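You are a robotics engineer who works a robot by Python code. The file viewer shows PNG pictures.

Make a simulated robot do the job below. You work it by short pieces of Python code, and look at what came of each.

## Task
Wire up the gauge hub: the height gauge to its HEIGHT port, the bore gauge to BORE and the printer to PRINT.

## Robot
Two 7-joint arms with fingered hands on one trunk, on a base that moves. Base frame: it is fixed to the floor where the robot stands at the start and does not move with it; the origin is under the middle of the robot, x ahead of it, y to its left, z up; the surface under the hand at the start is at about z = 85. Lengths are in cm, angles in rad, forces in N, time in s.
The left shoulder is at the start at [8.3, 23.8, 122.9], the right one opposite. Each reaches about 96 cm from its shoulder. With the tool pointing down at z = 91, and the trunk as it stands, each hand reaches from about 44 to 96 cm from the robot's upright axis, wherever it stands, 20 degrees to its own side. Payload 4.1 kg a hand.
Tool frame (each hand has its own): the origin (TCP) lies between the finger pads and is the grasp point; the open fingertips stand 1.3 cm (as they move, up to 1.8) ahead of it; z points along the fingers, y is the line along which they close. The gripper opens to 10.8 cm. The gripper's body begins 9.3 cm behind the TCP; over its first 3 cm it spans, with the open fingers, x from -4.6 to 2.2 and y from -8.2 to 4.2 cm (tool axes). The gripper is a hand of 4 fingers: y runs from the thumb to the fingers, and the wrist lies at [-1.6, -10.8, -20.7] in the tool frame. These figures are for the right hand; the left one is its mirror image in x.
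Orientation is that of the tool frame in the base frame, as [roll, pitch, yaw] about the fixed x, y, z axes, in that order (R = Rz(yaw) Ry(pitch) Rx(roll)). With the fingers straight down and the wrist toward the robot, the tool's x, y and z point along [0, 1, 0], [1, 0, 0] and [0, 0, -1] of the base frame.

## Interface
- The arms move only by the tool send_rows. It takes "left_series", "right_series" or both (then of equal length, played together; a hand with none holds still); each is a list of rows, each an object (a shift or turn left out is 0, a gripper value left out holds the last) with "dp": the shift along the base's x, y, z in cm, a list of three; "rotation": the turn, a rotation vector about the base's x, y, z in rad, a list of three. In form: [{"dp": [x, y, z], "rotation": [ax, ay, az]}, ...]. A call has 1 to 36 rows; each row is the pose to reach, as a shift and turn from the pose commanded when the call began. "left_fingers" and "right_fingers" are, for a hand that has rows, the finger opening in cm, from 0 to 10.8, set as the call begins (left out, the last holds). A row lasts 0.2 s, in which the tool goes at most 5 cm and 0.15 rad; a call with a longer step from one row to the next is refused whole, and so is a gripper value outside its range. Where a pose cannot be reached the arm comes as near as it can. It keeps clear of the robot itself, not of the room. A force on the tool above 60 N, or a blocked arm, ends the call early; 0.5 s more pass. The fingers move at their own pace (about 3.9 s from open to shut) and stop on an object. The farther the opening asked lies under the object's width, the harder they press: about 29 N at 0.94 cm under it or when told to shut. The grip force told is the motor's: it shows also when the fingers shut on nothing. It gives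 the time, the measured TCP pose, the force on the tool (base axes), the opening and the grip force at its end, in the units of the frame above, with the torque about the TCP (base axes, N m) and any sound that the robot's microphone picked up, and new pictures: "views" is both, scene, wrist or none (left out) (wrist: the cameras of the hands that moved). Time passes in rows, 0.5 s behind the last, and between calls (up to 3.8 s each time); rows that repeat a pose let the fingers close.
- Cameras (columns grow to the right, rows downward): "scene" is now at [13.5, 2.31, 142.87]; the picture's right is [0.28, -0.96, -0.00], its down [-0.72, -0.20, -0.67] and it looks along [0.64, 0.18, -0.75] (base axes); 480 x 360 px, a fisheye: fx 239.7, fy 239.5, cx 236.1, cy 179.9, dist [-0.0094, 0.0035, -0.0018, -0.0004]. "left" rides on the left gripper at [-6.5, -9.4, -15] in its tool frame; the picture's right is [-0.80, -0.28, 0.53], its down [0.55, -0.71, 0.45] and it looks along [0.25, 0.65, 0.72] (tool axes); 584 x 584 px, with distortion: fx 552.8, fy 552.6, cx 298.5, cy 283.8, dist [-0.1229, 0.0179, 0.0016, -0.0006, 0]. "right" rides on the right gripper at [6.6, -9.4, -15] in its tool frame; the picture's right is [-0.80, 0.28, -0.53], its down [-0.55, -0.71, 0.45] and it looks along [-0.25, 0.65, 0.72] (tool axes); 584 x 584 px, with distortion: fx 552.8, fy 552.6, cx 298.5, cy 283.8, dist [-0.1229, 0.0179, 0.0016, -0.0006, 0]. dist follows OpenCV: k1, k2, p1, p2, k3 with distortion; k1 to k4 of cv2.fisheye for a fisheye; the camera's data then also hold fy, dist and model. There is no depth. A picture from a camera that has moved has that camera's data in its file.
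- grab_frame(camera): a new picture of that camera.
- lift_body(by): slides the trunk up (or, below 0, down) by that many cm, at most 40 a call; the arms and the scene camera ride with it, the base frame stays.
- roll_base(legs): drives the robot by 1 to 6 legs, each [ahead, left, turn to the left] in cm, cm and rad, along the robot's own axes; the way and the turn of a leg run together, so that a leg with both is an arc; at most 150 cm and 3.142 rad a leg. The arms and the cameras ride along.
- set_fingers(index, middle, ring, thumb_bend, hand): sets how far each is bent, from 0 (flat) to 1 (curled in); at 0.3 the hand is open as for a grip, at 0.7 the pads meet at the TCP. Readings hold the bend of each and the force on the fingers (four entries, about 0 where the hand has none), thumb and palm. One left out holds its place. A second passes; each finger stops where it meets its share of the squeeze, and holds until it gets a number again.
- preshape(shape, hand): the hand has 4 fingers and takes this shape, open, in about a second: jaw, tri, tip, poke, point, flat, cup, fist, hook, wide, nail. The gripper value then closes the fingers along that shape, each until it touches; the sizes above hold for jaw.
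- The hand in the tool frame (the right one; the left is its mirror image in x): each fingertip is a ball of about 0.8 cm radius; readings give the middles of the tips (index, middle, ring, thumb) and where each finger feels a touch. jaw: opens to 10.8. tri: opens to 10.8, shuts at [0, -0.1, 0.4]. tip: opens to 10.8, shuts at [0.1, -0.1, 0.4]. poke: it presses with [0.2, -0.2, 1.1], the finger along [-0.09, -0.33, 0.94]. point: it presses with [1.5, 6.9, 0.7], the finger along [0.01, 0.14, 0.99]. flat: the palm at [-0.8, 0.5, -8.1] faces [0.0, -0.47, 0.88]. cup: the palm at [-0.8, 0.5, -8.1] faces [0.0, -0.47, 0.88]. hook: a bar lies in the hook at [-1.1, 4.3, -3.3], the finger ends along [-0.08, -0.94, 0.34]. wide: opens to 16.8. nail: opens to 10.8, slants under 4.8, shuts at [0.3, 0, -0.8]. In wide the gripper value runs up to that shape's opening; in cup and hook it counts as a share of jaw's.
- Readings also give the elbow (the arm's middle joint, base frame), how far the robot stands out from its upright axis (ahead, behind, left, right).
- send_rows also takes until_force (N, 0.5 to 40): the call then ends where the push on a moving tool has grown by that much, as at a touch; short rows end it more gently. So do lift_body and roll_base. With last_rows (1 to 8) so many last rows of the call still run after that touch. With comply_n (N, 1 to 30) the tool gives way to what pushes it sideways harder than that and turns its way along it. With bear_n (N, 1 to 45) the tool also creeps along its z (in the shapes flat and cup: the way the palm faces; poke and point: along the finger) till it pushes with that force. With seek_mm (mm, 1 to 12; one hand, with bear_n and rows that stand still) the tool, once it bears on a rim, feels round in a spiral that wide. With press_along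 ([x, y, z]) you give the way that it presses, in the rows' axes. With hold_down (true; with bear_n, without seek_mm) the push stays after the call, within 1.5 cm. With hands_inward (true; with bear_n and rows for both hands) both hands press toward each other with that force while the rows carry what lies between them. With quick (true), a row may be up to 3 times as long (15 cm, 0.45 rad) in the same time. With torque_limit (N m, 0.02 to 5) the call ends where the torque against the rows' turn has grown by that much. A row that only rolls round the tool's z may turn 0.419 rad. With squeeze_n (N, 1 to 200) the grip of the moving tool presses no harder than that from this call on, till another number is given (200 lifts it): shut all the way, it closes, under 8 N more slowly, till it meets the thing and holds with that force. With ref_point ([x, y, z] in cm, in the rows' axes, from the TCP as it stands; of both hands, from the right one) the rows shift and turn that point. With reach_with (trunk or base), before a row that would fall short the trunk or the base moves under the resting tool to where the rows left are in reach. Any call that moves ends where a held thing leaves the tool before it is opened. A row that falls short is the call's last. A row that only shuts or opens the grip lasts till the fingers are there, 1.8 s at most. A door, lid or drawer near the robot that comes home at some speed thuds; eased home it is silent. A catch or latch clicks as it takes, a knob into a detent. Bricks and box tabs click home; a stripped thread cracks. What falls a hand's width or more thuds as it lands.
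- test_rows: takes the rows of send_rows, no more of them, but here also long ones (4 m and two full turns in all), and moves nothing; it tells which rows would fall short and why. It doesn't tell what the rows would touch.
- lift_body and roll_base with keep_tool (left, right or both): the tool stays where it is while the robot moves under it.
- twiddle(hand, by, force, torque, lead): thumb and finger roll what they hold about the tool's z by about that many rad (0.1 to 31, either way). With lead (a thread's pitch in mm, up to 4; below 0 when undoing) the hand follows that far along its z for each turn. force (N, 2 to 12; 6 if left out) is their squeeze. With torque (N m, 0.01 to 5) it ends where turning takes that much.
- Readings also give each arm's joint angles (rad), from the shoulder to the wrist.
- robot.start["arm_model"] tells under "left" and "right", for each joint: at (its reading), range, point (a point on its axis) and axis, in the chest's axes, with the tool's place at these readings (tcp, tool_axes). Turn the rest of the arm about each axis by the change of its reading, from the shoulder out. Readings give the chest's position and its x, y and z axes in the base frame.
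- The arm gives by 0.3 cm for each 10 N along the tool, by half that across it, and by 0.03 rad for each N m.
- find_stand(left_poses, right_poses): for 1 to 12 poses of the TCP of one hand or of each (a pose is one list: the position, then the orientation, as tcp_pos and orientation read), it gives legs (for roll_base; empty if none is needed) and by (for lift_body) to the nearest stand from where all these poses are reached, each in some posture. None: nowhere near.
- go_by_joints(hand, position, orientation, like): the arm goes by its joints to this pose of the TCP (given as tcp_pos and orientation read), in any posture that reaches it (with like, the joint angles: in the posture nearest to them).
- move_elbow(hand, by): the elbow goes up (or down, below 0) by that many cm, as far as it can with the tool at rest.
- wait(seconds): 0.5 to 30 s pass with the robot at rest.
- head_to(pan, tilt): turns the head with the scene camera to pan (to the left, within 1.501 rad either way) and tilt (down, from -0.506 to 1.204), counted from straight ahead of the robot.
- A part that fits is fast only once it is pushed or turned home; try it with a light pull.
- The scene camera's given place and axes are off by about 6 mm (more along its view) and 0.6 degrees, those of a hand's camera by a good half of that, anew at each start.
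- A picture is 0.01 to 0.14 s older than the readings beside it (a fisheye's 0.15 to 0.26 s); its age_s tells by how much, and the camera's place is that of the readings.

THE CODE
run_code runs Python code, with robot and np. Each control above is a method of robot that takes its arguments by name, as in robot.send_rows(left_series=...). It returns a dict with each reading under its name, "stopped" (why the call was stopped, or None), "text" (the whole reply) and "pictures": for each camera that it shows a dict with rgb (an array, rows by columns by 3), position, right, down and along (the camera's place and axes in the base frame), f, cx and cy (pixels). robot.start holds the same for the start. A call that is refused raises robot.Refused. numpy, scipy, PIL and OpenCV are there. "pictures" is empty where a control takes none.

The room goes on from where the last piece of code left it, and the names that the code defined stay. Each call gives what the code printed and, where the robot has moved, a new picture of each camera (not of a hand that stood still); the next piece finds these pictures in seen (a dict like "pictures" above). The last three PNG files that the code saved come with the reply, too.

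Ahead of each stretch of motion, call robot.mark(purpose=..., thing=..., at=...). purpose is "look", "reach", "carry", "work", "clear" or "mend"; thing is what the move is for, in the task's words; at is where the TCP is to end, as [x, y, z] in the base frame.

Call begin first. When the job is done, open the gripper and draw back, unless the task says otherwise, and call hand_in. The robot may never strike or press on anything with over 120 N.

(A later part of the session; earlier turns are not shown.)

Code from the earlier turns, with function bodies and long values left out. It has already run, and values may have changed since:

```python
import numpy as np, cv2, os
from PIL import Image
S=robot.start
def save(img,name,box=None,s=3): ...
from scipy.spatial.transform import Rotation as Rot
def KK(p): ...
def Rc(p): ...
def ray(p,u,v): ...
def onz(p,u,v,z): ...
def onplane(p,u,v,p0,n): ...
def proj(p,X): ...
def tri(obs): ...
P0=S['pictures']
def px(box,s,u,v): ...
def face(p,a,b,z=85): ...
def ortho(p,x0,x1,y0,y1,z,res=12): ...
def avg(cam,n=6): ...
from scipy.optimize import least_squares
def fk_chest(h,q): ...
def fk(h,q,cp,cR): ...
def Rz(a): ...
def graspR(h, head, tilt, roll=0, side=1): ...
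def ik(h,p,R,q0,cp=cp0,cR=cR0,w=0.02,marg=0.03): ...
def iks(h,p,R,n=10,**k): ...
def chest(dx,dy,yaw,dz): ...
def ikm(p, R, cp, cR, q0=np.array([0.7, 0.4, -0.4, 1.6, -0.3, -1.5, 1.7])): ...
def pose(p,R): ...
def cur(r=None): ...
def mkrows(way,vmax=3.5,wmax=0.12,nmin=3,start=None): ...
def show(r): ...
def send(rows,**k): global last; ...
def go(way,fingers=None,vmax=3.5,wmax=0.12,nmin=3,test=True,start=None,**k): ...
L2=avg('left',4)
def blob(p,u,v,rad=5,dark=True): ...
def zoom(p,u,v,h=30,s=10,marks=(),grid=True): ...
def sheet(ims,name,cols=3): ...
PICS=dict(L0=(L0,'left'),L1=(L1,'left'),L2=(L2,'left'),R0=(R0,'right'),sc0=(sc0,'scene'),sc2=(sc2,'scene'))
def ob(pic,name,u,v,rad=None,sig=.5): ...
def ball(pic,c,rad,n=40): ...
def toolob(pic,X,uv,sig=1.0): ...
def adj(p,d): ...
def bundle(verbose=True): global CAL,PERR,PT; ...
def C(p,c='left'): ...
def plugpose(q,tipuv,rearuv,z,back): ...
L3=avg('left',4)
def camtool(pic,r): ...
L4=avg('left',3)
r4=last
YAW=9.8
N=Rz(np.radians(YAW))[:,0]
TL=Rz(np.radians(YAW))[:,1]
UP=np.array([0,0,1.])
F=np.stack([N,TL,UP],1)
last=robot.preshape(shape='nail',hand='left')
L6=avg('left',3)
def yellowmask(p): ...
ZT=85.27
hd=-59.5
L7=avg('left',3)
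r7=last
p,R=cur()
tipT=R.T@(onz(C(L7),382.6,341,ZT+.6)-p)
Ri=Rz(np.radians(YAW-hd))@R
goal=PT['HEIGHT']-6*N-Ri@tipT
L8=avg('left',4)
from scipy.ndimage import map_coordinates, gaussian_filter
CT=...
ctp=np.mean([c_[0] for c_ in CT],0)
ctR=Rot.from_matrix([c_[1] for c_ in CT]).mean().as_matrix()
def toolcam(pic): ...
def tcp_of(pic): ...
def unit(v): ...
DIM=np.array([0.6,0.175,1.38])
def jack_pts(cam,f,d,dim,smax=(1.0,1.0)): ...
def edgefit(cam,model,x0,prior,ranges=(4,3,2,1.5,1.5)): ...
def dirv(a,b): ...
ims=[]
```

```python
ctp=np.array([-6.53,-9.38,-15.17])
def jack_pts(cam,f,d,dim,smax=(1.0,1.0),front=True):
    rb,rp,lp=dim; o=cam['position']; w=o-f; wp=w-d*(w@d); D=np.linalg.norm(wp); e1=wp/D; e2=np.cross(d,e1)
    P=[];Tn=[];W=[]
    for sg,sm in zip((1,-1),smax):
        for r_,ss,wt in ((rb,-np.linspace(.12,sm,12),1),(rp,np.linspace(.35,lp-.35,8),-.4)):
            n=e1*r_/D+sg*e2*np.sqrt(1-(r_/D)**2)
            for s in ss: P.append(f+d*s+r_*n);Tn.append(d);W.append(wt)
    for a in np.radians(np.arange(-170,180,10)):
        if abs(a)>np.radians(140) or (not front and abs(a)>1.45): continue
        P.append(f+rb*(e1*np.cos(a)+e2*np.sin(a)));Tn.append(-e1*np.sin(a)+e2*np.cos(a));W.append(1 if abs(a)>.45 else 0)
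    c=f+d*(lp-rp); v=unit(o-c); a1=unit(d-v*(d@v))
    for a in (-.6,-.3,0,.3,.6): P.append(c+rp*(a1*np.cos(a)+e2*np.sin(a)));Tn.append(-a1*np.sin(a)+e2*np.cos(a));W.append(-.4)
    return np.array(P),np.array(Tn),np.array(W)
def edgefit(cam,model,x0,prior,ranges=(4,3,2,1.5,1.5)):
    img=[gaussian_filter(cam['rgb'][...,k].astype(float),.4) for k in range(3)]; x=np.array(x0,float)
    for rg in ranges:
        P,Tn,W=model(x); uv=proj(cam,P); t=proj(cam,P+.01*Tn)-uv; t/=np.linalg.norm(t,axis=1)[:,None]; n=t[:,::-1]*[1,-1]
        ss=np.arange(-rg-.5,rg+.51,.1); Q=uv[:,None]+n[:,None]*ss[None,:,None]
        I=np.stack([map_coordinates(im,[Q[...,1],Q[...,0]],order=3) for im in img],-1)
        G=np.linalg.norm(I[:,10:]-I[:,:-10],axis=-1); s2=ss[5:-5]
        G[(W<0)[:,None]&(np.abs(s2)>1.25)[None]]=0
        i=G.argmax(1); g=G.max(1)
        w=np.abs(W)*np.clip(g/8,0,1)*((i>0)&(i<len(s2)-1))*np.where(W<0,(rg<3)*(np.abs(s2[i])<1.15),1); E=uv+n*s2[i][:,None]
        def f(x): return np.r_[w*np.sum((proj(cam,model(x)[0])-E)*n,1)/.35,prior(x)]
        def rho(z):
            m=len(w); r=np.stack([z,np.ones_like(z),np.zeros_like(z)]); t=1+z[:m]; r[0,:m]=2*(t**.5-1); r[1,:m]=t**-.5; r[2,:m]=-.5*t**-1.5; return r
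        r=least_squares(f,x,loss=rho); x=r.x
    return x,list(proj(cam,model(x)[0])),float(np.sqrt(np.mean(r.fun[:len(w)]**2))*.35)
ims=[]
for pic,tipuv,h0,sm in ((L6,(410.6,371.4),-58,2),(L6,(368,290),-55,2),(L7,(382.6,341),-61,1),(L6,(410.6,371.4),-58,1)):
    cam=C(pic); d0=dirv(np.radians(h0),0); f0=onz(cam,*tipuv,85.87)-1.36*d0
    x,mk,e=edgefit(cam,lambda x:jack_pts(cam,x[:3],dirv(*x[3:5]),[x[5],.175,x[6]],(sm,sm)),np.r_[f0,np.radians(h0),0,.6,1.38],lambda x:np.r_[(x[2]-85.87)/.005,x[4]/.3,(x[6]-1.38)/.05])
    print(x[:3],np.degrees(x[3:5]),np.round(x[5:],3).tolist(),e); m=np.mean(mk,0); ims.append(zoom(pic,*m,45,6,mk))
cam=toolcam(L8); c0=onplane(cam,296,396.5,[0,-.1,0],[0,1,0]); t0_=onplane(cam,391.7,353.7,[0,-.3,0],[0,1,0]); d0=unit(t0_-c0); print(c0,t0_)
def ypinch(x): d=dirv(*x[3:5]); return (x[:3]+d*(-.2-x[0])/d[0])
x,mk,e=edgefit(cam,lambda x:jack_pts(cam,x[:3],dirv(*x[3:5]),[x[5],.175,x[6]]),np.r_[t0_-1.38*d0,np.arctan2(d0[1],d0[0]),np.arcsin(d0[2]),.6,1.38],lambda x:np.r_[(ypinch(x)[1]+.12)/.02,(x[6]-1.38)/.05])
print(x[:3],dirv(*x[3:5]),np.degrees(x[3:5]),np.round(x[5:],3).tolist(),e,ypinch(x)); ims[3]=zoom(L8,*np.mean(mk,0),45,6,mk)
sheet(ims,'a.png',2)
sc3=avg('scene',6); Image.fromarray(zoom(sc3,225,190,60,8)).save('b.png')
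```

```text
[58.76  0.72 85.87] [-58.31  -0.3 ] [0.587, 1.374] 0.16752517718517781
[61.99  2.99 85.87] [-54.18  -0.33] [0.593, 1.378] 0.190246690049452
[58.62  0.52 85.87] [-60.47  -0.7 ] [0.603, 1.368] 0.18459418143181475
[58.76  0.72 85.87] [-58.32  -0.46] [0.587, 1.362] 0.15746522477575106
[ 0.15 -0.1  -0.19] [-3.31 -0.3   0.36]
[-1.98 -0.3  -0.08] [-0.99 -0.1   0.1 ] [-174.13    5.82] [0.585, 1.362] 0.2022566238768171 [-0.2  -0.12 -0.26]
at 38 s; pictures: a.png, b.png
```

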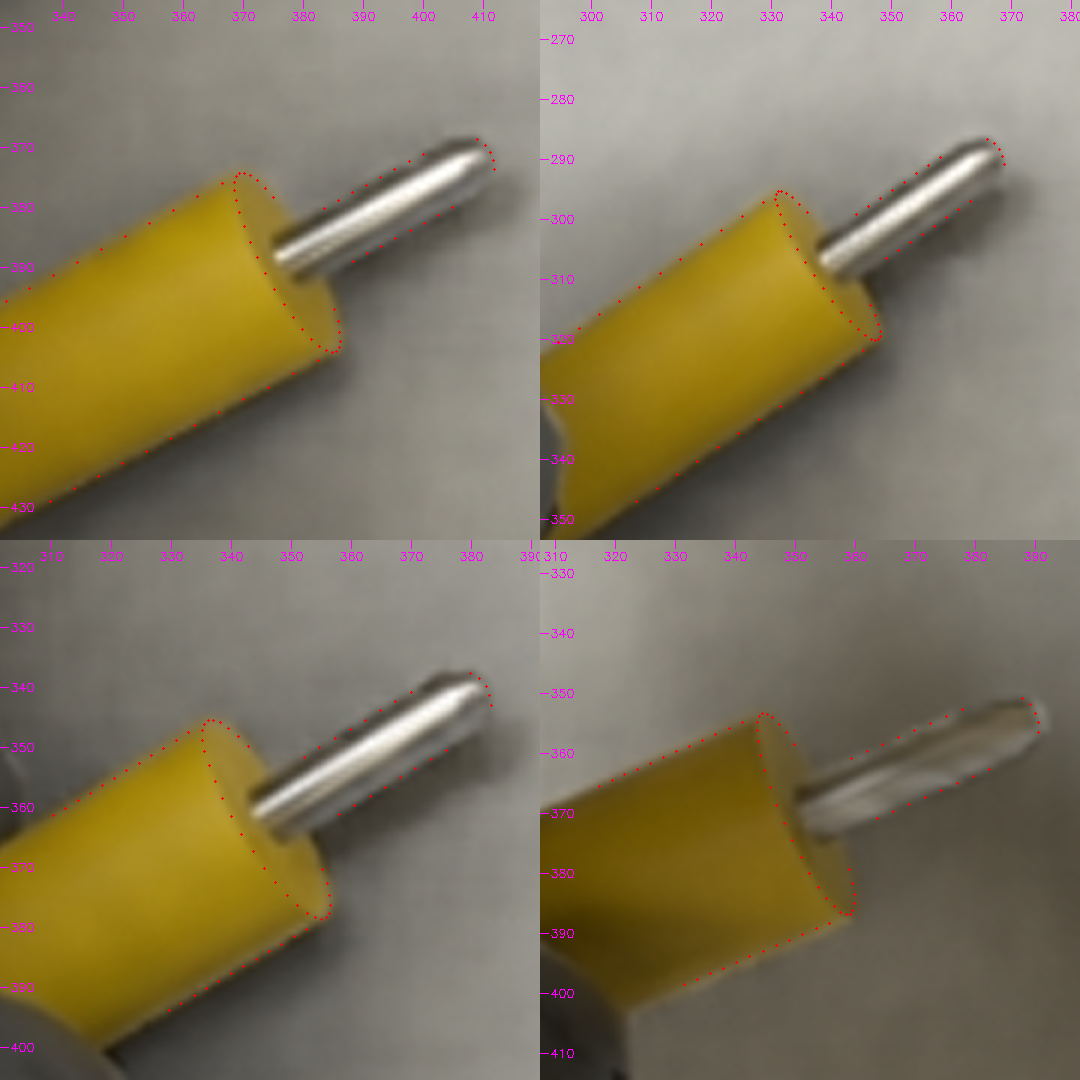

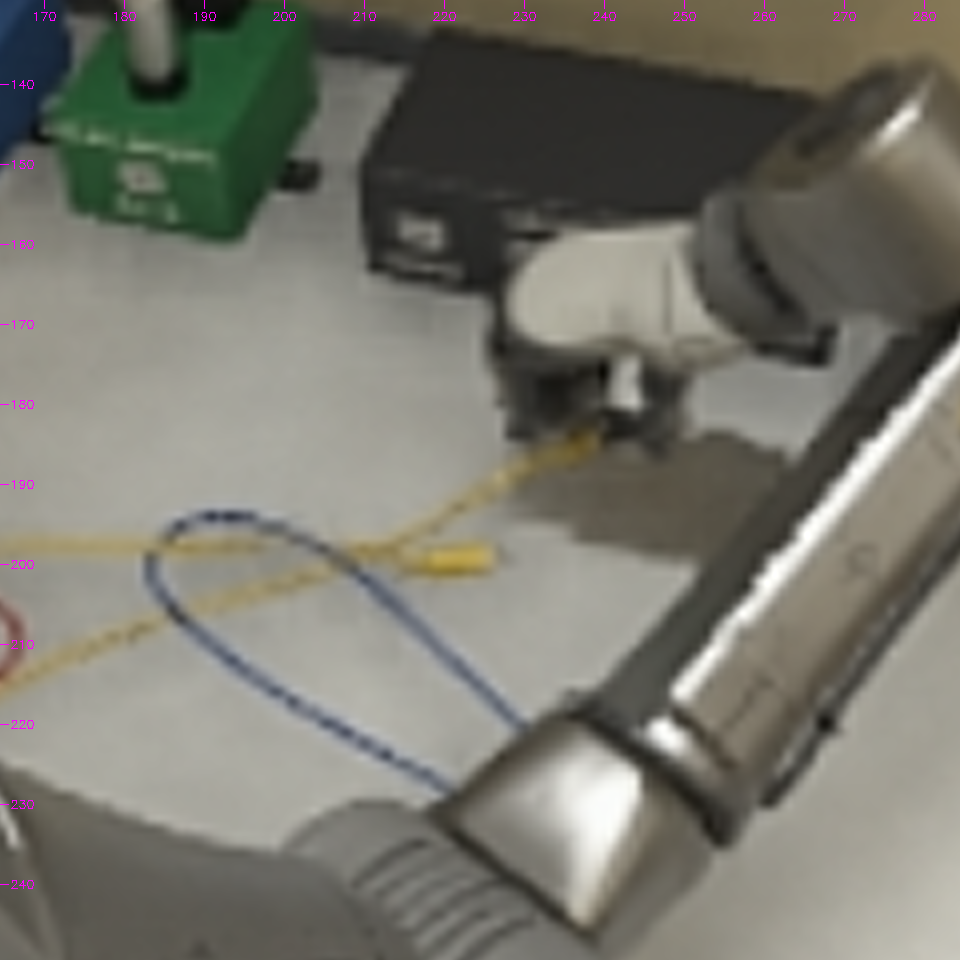

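```python
def fit_inhand(pic,x0,y0,front=True,sy=.02):
    cam=toolcam(pic)
    x,mk,e=edgefit(cam,lambda x:jack_pts(cam,x[:3],dirv(*x[3:5]),[x[5],.175,x[6]],front=front),x0,lambda x:np.r_[(ypinch(x)[1]-y0)/sy,(x[6]-1.38)/.05])
    print('front',x[:3],'ang',np.degrees(x[3:5]),np.round(x[5:],3).tolist(),'rms %.2f'%e,'pinch',ypinch(x),'tip',x[:3]+1.38*dirv(*x[3:5])); return x,zoom(pic,*np.mean(mk,0),45,6,mk)
p7,R7=tcp_of(L7); f7=R7.T@(np.array([58.62,0.52,85.87])-p7); d7=R7.T@dirv(np.radians(-60.47),0); print('L7',f7,d7,f7+d7*(-.2-f7[0])/d7[0])
x8=x.copy()
xa,ia=fit_inhand(seen['left'],x8,-.12); xb,ib=fit_inhand(avg('left',8),x8,-.12)
print(seen['left']['position'],L8['position'],tcp_of(L8)[0],Rot.from_matrix(tcp_of(L8)[1]).as_euler('xyz'))
q=C(L8); uv=proj(q,[PT['HEIGHT'],PT['AUX'],PT['BORE']]); print(uv)
tc=toolcam(L8); tips=np.array(last['left_fingertips'])
sheet([ia,ib,zoom(L8,295,385,45,6,ball(tc,tips[0],.72)+ball(tc,tips[3],.72))]+[zoom(L8,*u,27,10,[u]) for u in uv],'a.png',3)
```

```text
L7 [-2.07 -0.25 -0.61] [-1.   -0.01 -0.  ] [-0.2  -0.23 -0.6 ]
front [-1.98 -0.3  -0.08] ang [-174.25    6.05] [0.587, 1.365] rms 0.23 pinch [-0.2  -0.12 -0.27] tip [-3.34 -0.43  0.07]
front [-1.98 -0.3  -0.08] ang [-174.1     5.79] [0.585, 1.361] rms 0.18 pinch [-0.2  -0.12 -0.26] tip [-3.35 -0.44  0.06]
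[ 76.5   -7.91 102.83] [ 76.5   -7.91 102.83] [68.27  1.28 88.39] [ 3.07 -0.01 -2.98]
[[557.81 226.15]
 [465.08 129.51]
 [402.04  67.17]]
at 38 s; pictures: a.png
```

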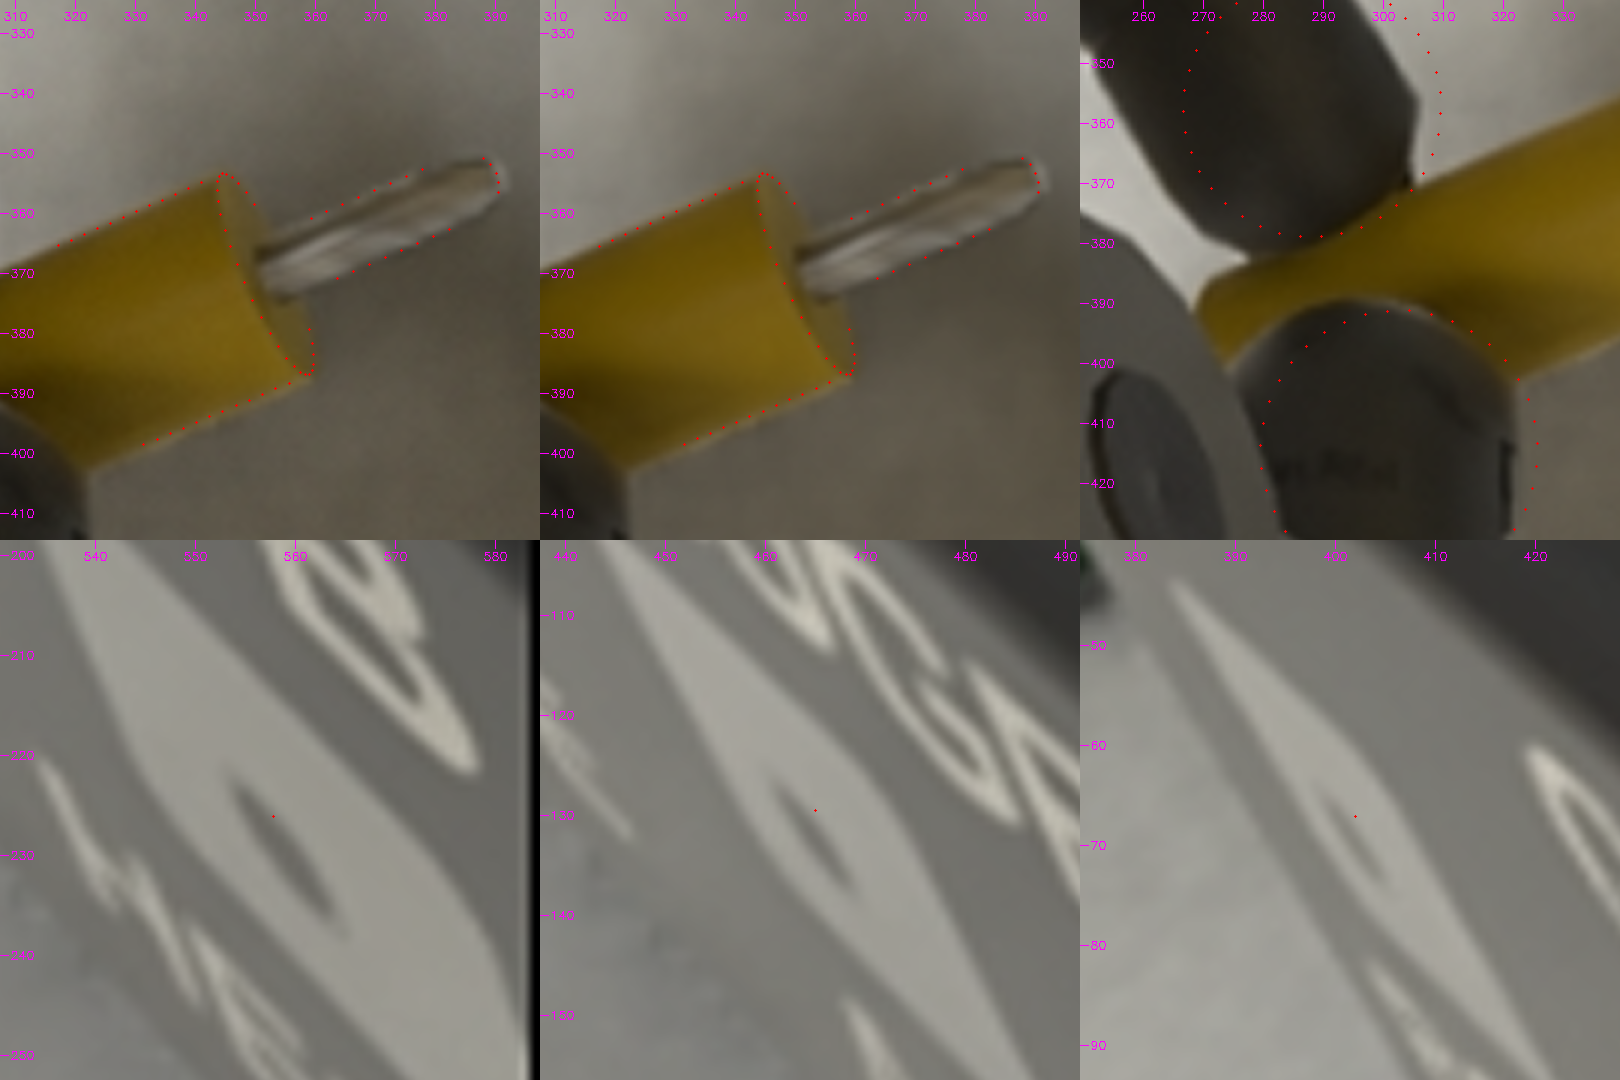

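```python
PICS['L8']=(L8,'left'); PICS['L7']=(L7,'left')
ob('L8','HEIGHT',558.8,229.9,None,.7); ob('L8','AUX',465,132.3,None,.7); ob('L8','BORE',401.8,69.1,None,.7)
ob('L7','BORE',161.5,70.5,6); ob('L7','AUX',240.5,20.5,6)
bundle()
cam=C(L7); fw=onz(cam,*proj(adj(L7,np.array([0,.06,.02,-.00037,.00523,-.00172])),[58.62,0.52,85.87])[0],PT['y2b'][2]); f7=R7.T@(fw-p7); print('L7',f7)
Y0=-0.19
x8,_=fit_inhand(L8,x8,Y0)
def align(R,dT,target=None):
    d=R@dT; t=N if target is None else target; a=np.cross(d,t); return Rot.from_rotvec(unit(a)*np.arcsin(np.linalg.norm(a))).as_matrix()@R
def aim(pic,x,port,gap,L=1.38):
    p,R=tcp_of(pic); dT=dirv(*x[3:5]); tipT=x[:3]+L*dT
    print('tip now (n,l,z) from port',F.T@(p+R@tipT-port),'axis',np.degrees((F.T@R@dT)[1:]))
    R2=align(R,dT); return port-gap*N-R2@tipT,R2
last=robot.move_elbow(hand='left',by=9); show(last)
La=avg('left',3); x8,_=fit_inhand(La,x8,Y0)
g_=aim(La,x8,PT['HEIGHT'],1.5)
rows=mkrows([g_],vmax=1.2,wmax=.05,start=tcp_of(La)); print(robot.test_rows(left_series=rows)['text'])
r=send(rows,left_fingers=0,squeeze_n=12)
L9=avg('left',4); x9,im=fit_inhand(L9,x8,Y0); aim(L9,x9,PT['HEIGHT'],1.5)
sheet([im,zoom(L9,295,385,45,6)],'a.png',2)
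```

```text
cost 14.280004745118918 left cal [-0.02  0.03  0.05] [-1.58  7.16 -1.41] sd [0.06 0.06 0.09]
AUX [76.82  8.   89.18] [0.06 0.05 0.06]
BORE [75.86 13.71 89.17] [0.06 0.06 0.07]
HEIGHT [77.8   2.3  89.19] [0.06 0.05 0.07]
PRINT [78.76 -3.4  89.21] [0.12 0.06 0.11]
bg [73.28 28.76 89.16] [0.1  0.09 0.12]
hubBL [75.6  16.81 85.32] [0.17 0.09 0.19]
hubBR [79.56 -6.51 85.36] [0.26 0.12 0.41]
pr [ 81.68 -20.39  89.22] [0.18 0.08 0.25]
prBL [ 81.01 -15.21  85.32] [0.31 0.12 0.46]
y1 [62.77  1.86 85.87] [0.06 0.04 0.08]
y2 [59.52 -0.41 86.03] [0.14 0.05 0.22]
y2b [59.48 -0.45 85.88] [0.05 0.05 0.09]
L7 [-2.08 -0.26 -0.62]
front [-2.03 -0.38 -0.21] ang [-174.13    5.75] [0.58, 1.349] rms 0.21 pinch [-0.2  -0.19 -0.4 ] tip [-3.39 -0.52 -0.07]
t 39.2 stopped: None
  tcp_pos [68.52, 1.13, 88.39];  orientation [3.074, -0.007, -2.979];  contact_force [0.2, -0.3, 0.3];  moment [0.02, -0.04, -0.02];  grip_width 0.64;  grasp_force 4.8;  finger forces [4.6, 0.0, 0.0, 0.0, 4.5, 0.0];  fingertips [[-0.34, 0.95, -0.85], [0.93, -0.27, -6.04], [2.64, -0.68, -6.9], [-0.2, -1.22, -0.89]];  joint angles [0.492, -0.18, 0.515, 1.381, -1.065, -1.785, 1.573];  elbow [36.5, -15.3, 102.42];
  + left_touch: [[-0.02, 0.48, -0.18], -, -, [0.12, -0.6, -0.32]]
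  + left hand out of reach, approached as far as the arm can: row 1
front [-2.02 -0.37 -0.2 ] ang [-174.34    6.03] [0.58, 1.348] rms 0.26 pinch [-0.2  -0.19 -0.39] tip [-3.39 -0.5  -0.06]
tip now (n,l,z) from port [-6.17  0.1  -0.83] axis [-5.67 -6.82]
every row is in reach
left fingertips at the last pose, as now bent (base frame): [[73.1, 2.4, 89.7], [71.7, 0.4, 94.7], [70.0, -0.4, 95.3], [73.5, 0.3, 89.6]]
t 41.0 stopped: None
  tcp_pos [73.07, 1.69, 88.89];  orientation [3.082, 0.119, -2.875];  contact_force [0.2, 0.3, -0.2];  moment [-0.01, 0.02, -0.01];  grip_width 0.36;  grasp_force 12.1;  finger forces [10.9, 0.1, 0.0, 0.0, 11.0, 0.0];  fingertips [[-0.3, 1.01, -0.68], [0.87, -0.2, -6.28], [2.76, -0.52, -7.12], [-0.2, -1.22, -0.89]];  joint angles [0.51, -0.03, 0.339, 1.264, -0.869, -1.855, 1.85];  elbow [39.61, -10.93, 102.36];
  + left_touch: [[0.12, 0.52, -0.19], -, -, [0.21, -0.66, -0.14]]
  + left joints allow a turn about the tool's z of: [5.934, -1.396]
front [-2.06 -0.35 -0.22] ang [-174.92    6.84] [0.576, 1.368] rms 0.29 pinch [-0.2  -0.19 -0.45] tip [-3.43 -0.47 -0.06]
tip now (n,l,z) from port [-1.38  0.09  0.05] axis [ 0.87 -0.31]
at 41 s; pictures: scene, left, a.png
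```

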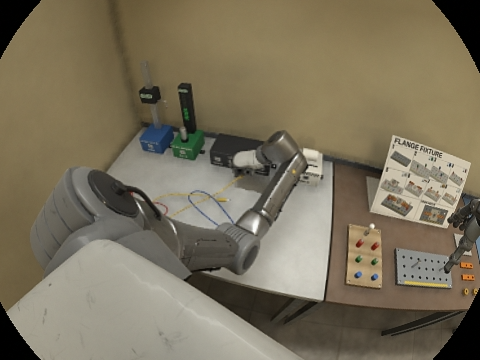

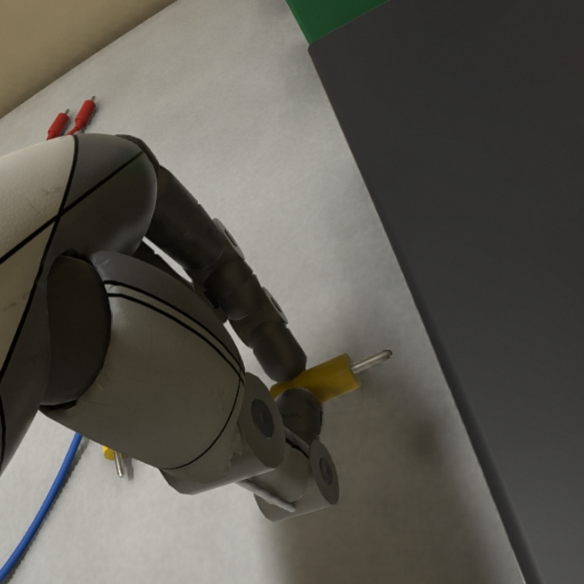

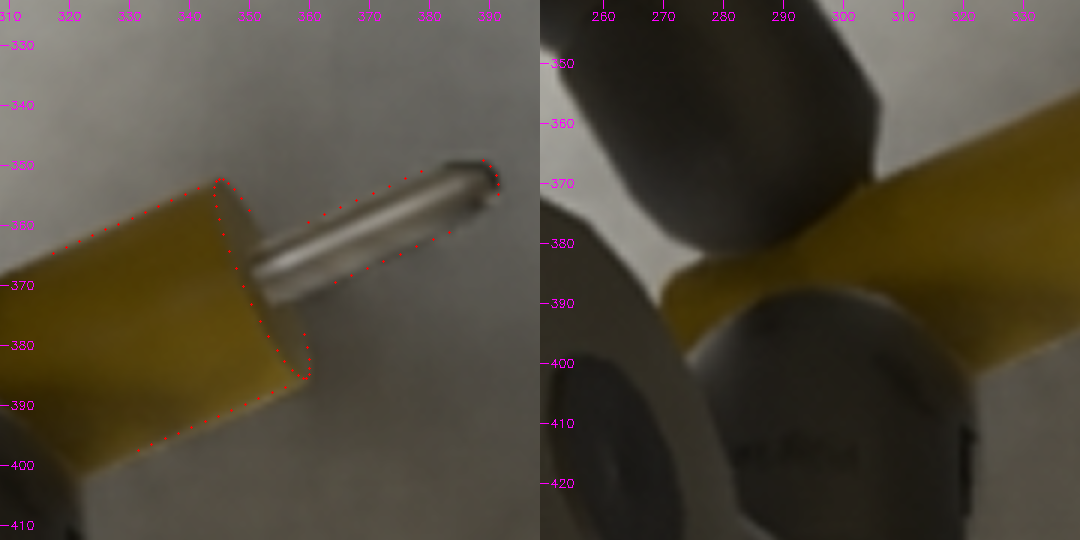

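```python
Y0=-0.15
x9,im=fit_inhand(L9,x8,Y0)
def feed(pic,x,port,L=1.38,depth=1.6,uf=3,step=.15,off=(0,0)):
    p,R=tcp_of(pic); dT=dirv(*x[3:5]); tipT=x[:3]+L*dT; port=port+off[0]*TL+off[1]*UP
    g0=-(p+R@tipT-port)@N; R2=align(R,dT); rv=Rot.from_matrix(R2@R.T).as_rotvec(); rows=[]
    n=max(2,int(np.ceil((g0-.3)/.5)))
    for i in range(1,n+1):
        s=min(1,i/max(1,n-1)); Ri_=Rot.from_rotvec(rv*s).as_matrix()@R
        tip=(p+R@tipT+g0*N)*(1-s)+port*s-(g0+(.3-g0)*i/n)*N
        rows.append(dict(dp=(tip-Ri_@tipT-p).tolist(),rotation=(rv*s).tolist()))
    for g in np.arange(-.3+step,depth+.01,step): rows.append(dict(dp=(port+g*N-R2@tipT-p).tolist(),rotation=rv.tolist()))
    return send(rows,until_force=uf)
def where(x,port,L=1.38):
    pic=avg('left',3); p,R=tcp_of(pic); dT=dirv(*x[3:5])
    print('tip (n,l,z) if rigid',F.T@(p+R@(x[:3]+L*dT)-port),'force (n,l,z)',F.T@np.array(last.get('left_mean force',last['left_contact_force']))); return pic
robot.mark(purpose='work',thing="the height gauge's cable into the HEIGHT port",at=(tcp_of(L9)[0]+2.8*N).tolist())
r=feed(L9,x9,PT['HEIGHT']); La=where(x9,PT['HEIGHT'])
sheet([zoom(L9,330,380,70,4),zoom(La,330,380,70,4)],'b.png',2)
```

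```text
front [-2.04 -0.31 -0.15] ang [-174.91    6.87] [0.579, 1.374] rms 0.29 pinch [-0.2  -0.15 -0.37] tip [-3.41 -0.43  0.01]
t 43.6 stopped: stopped in row 11 (left hand): the force on the tool changed by as much as was asked; the commanded pose now lies on the row's line, as far along as the tool got
  tcp_pos [75.05, 1.72, 88.81];  orientation [3.08, 0.119, -2.889];  contact_force [0.8, 0.8, -0.5];  moment [0.0, 0.0, 0.03];  grip_width 0.36;  grasp_force 12.1;  finger forces [11.3, 0.1, 0.1, 0.0, 11.4, 0.0];  fingertips [[-0.3, 1.01, -0.68], [0.87, -0.2, -6.28], [2.76, -0.52, -7.12], [-0.2, -1.22, -0.89]];  joint angles [0.548, -0.005, 0.346, 1.194, -0.853, -1.831, 1.861];  elbow [40.78, -11.01, 103.21];
  + left_touch: [[0.1, 0.53, -0.1], -, -, [0.25, -0.61, -0.18]]
  + left joints allow a turn about the tool's z of: [5.934, -1.396]
  + stopped in row 11 (left hand): the force on the tool changed by as much as was asked; the commanded pose now lies on the row's line, as far along as the tool got
tip (n,l,z) if rigid [ 0.61 -0.14  0.  ] force (n,l,z) [ 0.92  0.65 -0.5 ]
at 44 s; pictures: scene, left, b.png
```

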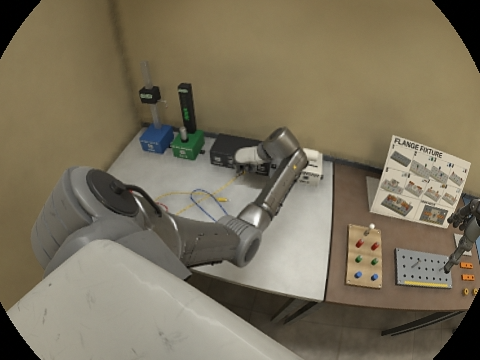

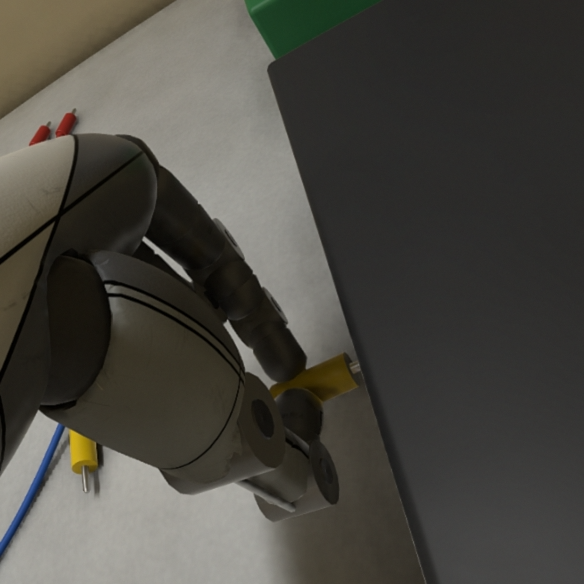

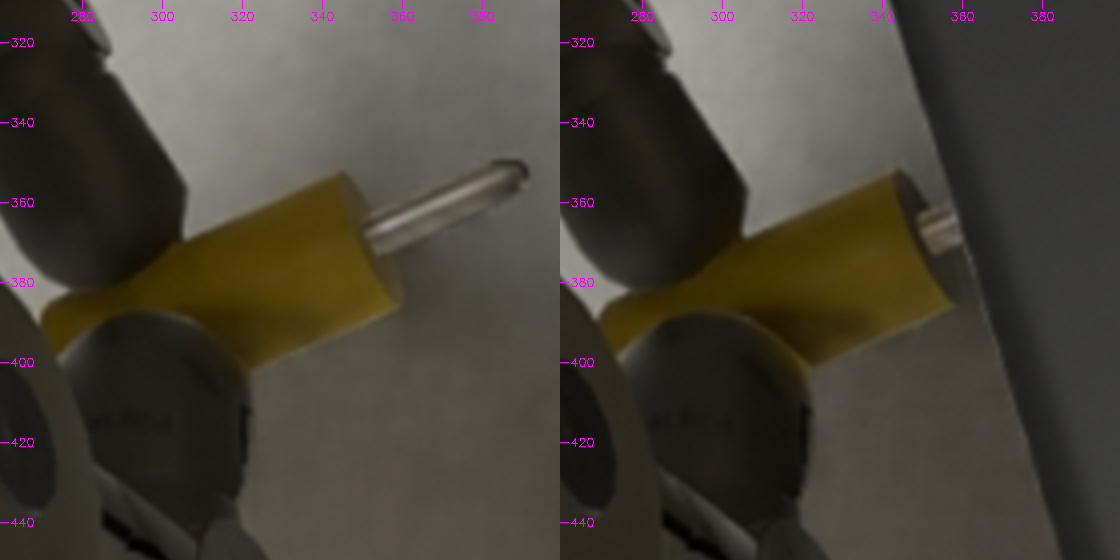

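```python
def push(dist,uf,step=.1,lat=(0,0),**k):
    n=int(np.ceil(abs(dist)/step))
    return send([dict(dp=(N*dist*i/n+(lat[0]*TL+lat[1]*UP)*min(1,i/2)).tolist()) for i in range(1,n+1)],until_force=uf,**k)
r=push(1.3,13,lat=(.06,0)); Lb=where(x9,PT['HEIGHT'])
sheet([zoom(La,330,380,70,4),zoom(Lb,330,380,70,4)],'b.png',2)
```

```text
t 46.7 stopped: None
  tcp_pos [76.07, 2.05, 88.82];  orientation [3.08, 0.117, -2.889];  contact_force [-8.5, -0.8, 0.9];  moment [-0.02, -0.05, -0.04];  grip_width 0.31;  grasp_force 11.8;  finger forces [11.6, 0.0, 0.1, 0.1, 10.6, 0.0];  fingertips [[-0.28, 0.84, -0.64], [0.87, -0.2, -6.28], [2.76, -0.52, -7.12], [-0.2, -1.11, -0.77]];  joint angles [0.578, 0.014, 0.353, 1.14, -0.841, -1.817, 1.874];  elbow [41.89, -10.69, 103.93];
  + left_touch: [[-0.02, 0.5, -0.19], -, -, [0.08, -0.58, -0.3]]
  + left joints allow a turn about the tool's z of: [5.76, -1.222]
tip (n,l,z) if rigid [ 1.61 -0.07 -0.01] force (n,l,z) [-8.51  0.66  0.9 ]
at 47 s; pictures: scene, left, b.png
```

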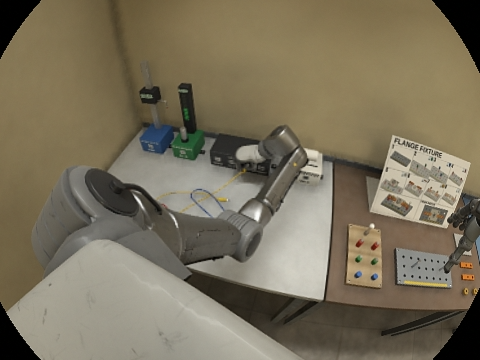

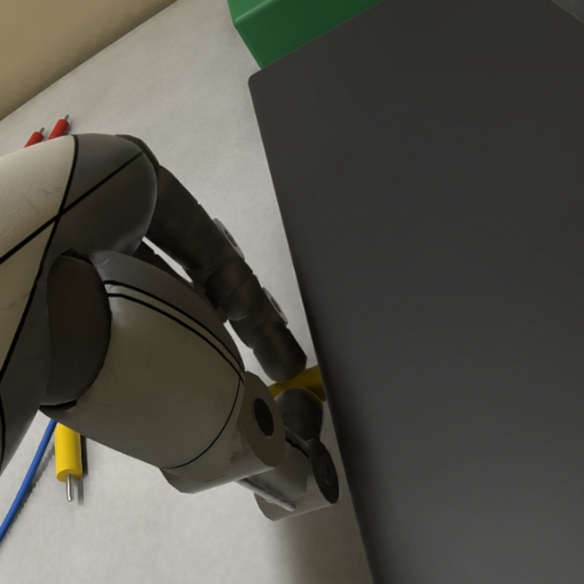

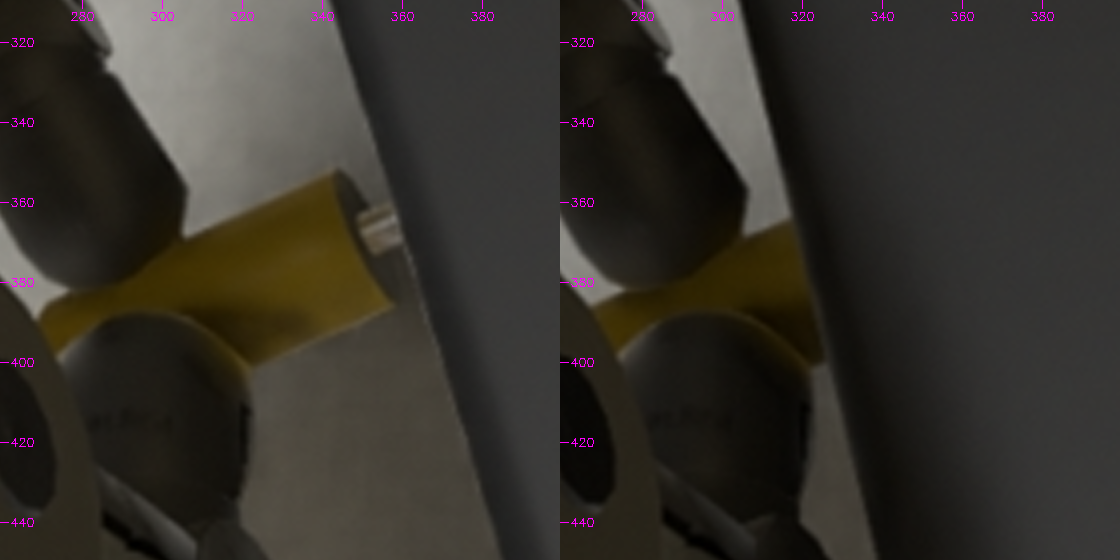

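```python
print([l for l in last['text'].split('\n') if 'sound' in l or 'click' in l])
r=push(0.4,6,step=.1,left_fingers=0,squeeze_n=16); Lc=where(x9,PT['HEIGHT'])
f0=-(F.T@np.array(last['left_contact_force']))[0]
back=f0*0.02+0.12; print('back',back)
r=send([dict(dp=(-N*back*s).tolist()) for s in (.5,1,1,1)]); Ld=where(x9,PT['HEIGHT'])
sheet([zoom(Lc,330,380,70,4),zoom(Ld,330,380,70,4)],'b.png',2)
```

```text
[]
t 48.4 stopped: stopped in row 4 (left hand): the force on the tool changed by as much as was asked; the commanded pose now lies on the row's line, as far along as the tool got
  tcp_pos [76.27, 1.98, 88.76];  orientation [3.077, 0.117, -2.883];  contact_force [-0.4, 0.0, 0.4];  moment [0.02, -0.02, 0.08];  grip_width 0.26;  grasp_force 16.3;  finger forces [16.3, 0.0, 0.0, 0.0, 14.9, 0.1];  fingertips [[-0.73, 0.86, -0.64], [0.87, -0.2, -6.28], [2.76, -0.52, -7.12], [-0.23, -1.11, -0.87]];  joint angles [0.581, 0.016, 0.354, 1.134, -0.843, -1.817, 1.88];  elbow [42.14, -10.47, 104.21];
  + left_touch: [[-0.58, 0.49, -0.25], -, -, [0.11, -0.45, -0.2]]
  + left joints allow a turn about the tool's z of: [5.76, -1.222]
  + stopped in row 4 (left hand): the force on the tool changed by as much as was asked; the commanded pose now lies on the row's line, as far along as the tool got
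tip (n,l,z) if rigid [ 1.78 -0.13 -0.05] force (n,l,z) [-0.39  0.07  0.4 ]
back 0.1278832631878679
t 49.7 stopped: None
  tcp_pos [76.29, 1.97, 88.81];  orientation [3.075, 0.125, -2.893];  contact_force [1.1, 0.8, 0.7];  moment [-0.01, -0.04, -0.01];  grip_width 0.26;  grasp_force 16.3;  finger forces [18.0, 0.0, 0.0, 0.1, 16.5, 0.0];  fingertips [[-0.61, 1.01, -0.76], [0.87, -0.2, -6.28], [2.76, -0.52, -7.12], [-0.21, -1.13, -0.77]];  joint angles [0.572, 0.012, 0.349, 1.147, -0.846, -1.812, 1.876];  elbow [42.02, -10.51, 104.26];
  + left_mean force: [1.63, 0.4, 0.39]
  + left_touch: [[-0.25, 0.51, -0.13], -, -, [0.22, -0.43, -0.16]]
  + right_mean force: [0.28, 0.23, -0.25]
  + left joints allow a turn about the tool's z of: [5.76, -1.222]
tip (n,l,z) if rigid [ 1.77 -0.12  0.06] force (n,l,z) [1.67 0.12 0.39]
at 50 s; pictures: scene, b.png
```

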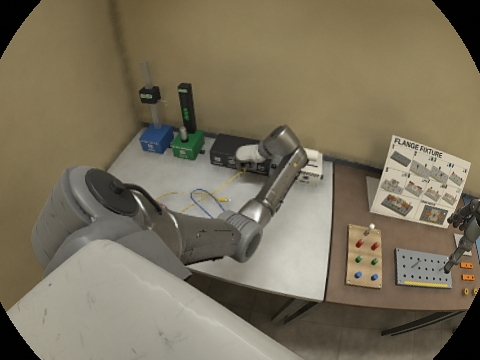

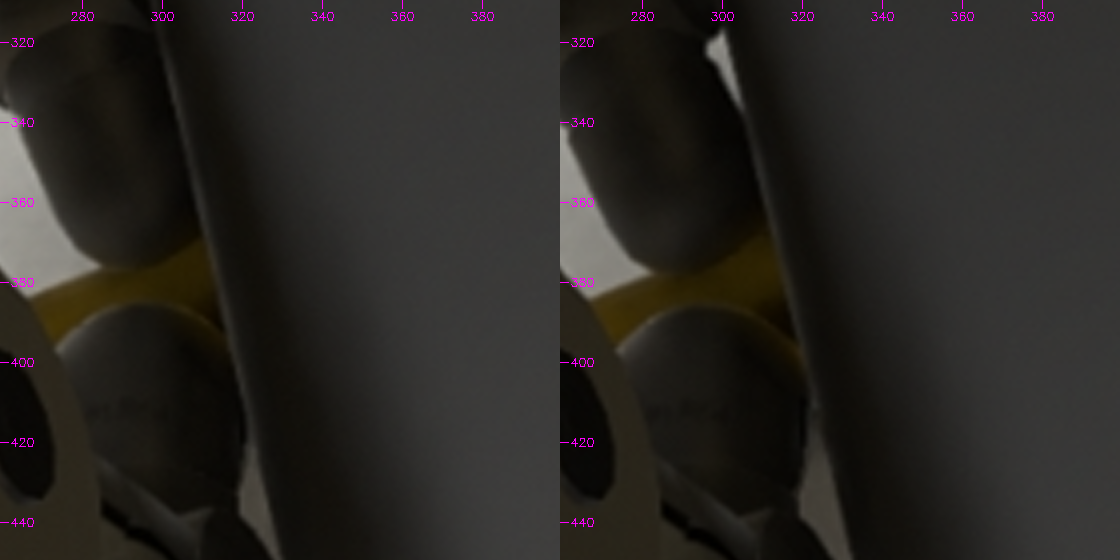

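```python
p,R=tcp_of(Ld)
robot.mark(purpose='clear',thing="the plug in the HEIGHT port",at=(p-5*N+4*UP).tolist())
def release(pic,back=5,up=4,op=2.4,R2=None):
    p,R=tcp_of(pic); R2=R if R2 is None else R2
    rows=[dict(dp=[0,0,0])]*3+mkrows([(p+1.8*UP-.3*N,R),(p-back*N+up*UP,R2)],vmax=1.6,start=(p,R))
    return send(rows,left_fingers=op)
r=release(Ld); L10=avg('left',4); q=C(L10); uv=proj(q,PT['HEIGHT'])[0]
mk=list(proj(q,jack_pts(q,PT['HEIGHT'],N,DIM,(2.8,2.8))[0]))
sheet([zoom(L10,*(uv+[-35,10]),70,5),zoom(L10,*(uv+[-35,10]),70,5,mk)],'b.png',2)
```

```text
t 53.1 stopped: None
  tcp_pos [71.08, 1.12, 92.79];  orientation [3.075, 0.125, -2.893];  contact_force [-0.5, -0.7, -0.8];  moment [-0.02, 0.01, -0.01];  grip_width 2.18;  grasp_force 0.0;  finger forces [0.1, 0.1, 0.0, 0.0, 0.0, 0.0];  fingertips [[-0.23, 2.05, -0.68], [0.86, -0.34, -5.07], [2.76, -0.64, -5.96], [0.03, -2.05, -0.88]];  joint angles [0.468, -0.019, 0.255, 1.431, -0.86, -1.974, 1.775];  elbow [38.09, -10.6, 101.69];
  + left joints allow a turn about the tool's z of: [6.109, -1.745]
at 53 s; pictures: scene, left, b.png
```

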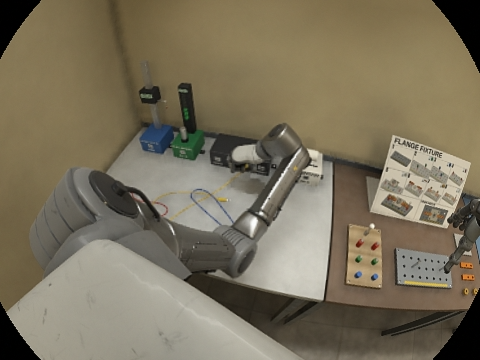

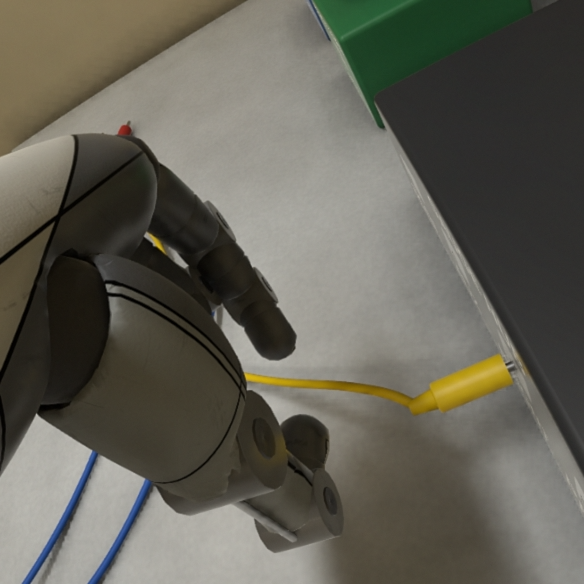

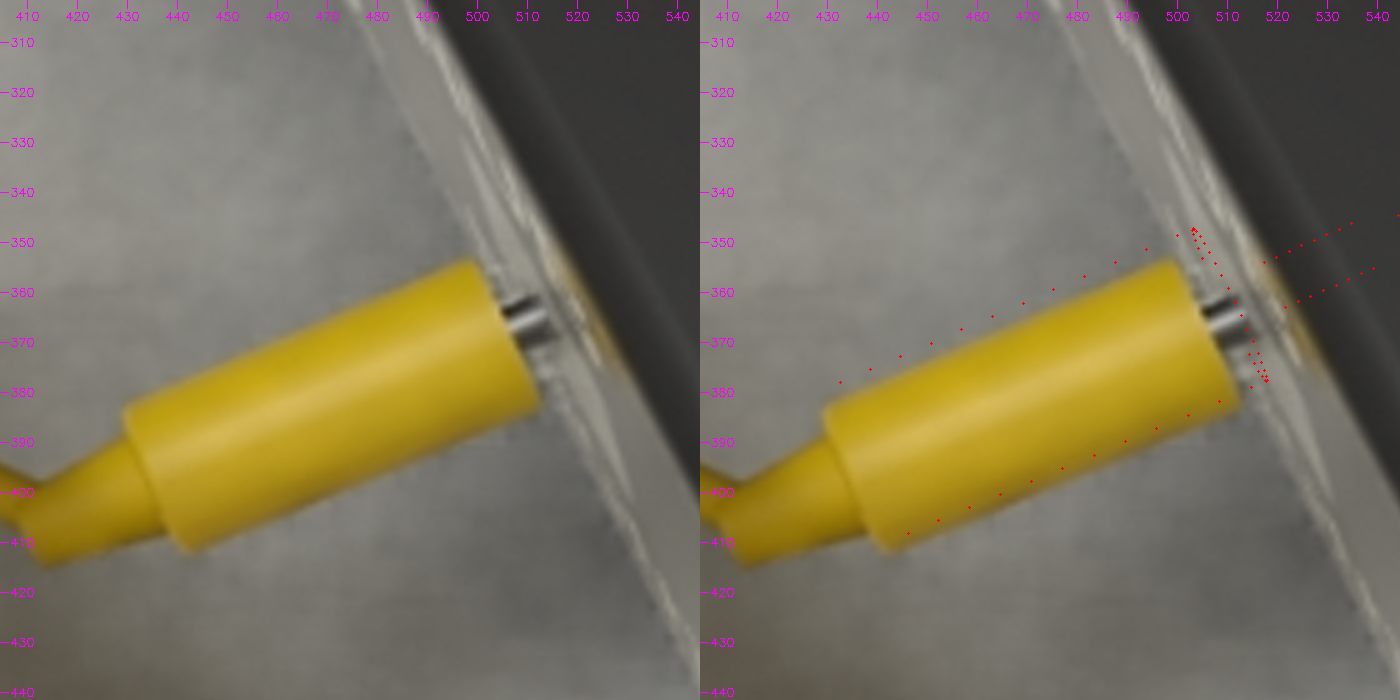

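```python
PICS['L10']=(L10,'left'); ob('L10','HEIGHT',512.5,364.7,None,1.0); bundle()
def seat(pic,port,front=False):
    cam=C(pic)
    x,mk,e=edgefit(cam,lambda x:jack_pts(cam,x[:3],dirv(*x[3:5]),[x[5],.175,1.38],(2.5,2.5),front=False)[:2]+(np.maximum(0,jack_pts(cam,x[:3],dirv(*x[3:5]),DIM,front=False)[2]),),np.r_[port-.15*N,np.radians(YAW),0,.59],lambda x:np.r_[(x[2]-port[2])/.01,x[4]/.01],ranges=(6,4,3,2,1.5))
    print('front face (n,l,z) from port',F.T@(x[:3]-port),np.degrees(x[3:5]),x[5],e); return zoom(pic,*np.mean(mk,0),60,5,mk)
seat(L10,PT['HEIGHT'])
BALL=np.array([-0.22,-0.13,-0.8])
Rp=graspR('left',YAW,17,roll=3); pp=PT['HEIGHT']-3.7*N+.1*UP-Rp@BALL
robot.mark(purpose='work',thing="the plug in the HEIGHT port (press it home)",at=(pp+.5*N).tolist())
r=go([(pp+1.8*UP-.3*N,Rp),(pp,Rp)],fingers=1.7,vmax=1.2,wmax=.06,start=tcp_of(L10))
L11=avg('left',3); sheet([zoom(L11,340,380,90,5)],'b.png',1)
```

```text
cost 15.377763621376719 left cal [-0.02  0.03  0.07] [-1.29  7.38 -1.05] sd [0.06 0.06 0.09]
AUX [76.84  7.99 89.16] [0.06 0.05 0.06]
BORE [75.88 13.7  89.15] [0.06 0.05 0.07]
HEIGHT [77.81  2.28 89.17] [0.05 0.05 0.06]
PRINT [78.77 -3.41 89.19] [0.11 0.06 0.11]
bg [73.31 28.75 89.14] [0.1  0.09 0.12]
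hubBL [75.62 16.8  85.31] [0.17 0.09 0.19]
hubBR [79.57 -6.52 85.34] [0.26 0.12 0.41]
pr [ 81.68 -20.4   89.21] [0.18 0.08 0.25]
prBL [ 81.01 -15.22  85.31] [0.31 0.12 0.46]
y1 [62.78  1.86 85.86] [0.05 0.04 0.08]
y2 [59.53 -0.41 86.01] [0.14 0.04 0.22]
y2b [59.48 -0.45 85.87] [0.05 0.05 0.09]
front face (n,l,z) from port [-0.25 -0.11 -0.  ] [9.34 0.15] 0.5804543735770239 0.30901298947658123
8 rows
t 55.1 stopped: None
  tcp_pos [74.22, 1.72, 88.45];  orientation [3.089, 0.292, -2.986];  contact_force [0.1, 0.0, 0.5];  moment [0.02, -0.01, 0.01];  grip_width 1.63;  grasp_force 0.1;  finger forces [0.0, 0.0, 0.0, 0.0, 0.0, 0.0];  fingertips [[-0.17, 1.61, -0.89], [0.99, -0.42, -5.06], [2.76, -0.64, -5.96], [-0.16, -1.65, -0.94]];  joint angles [0.393, -0.016, 0.223, 1.382, -0.831, -1.714, 1.904];  elbow [35.93, -9.11, 100.09];
  + left joints allow a turn about the tool's z of: [6.283, -1.571]
at 55 s; pictures: scene, left, b.png
```

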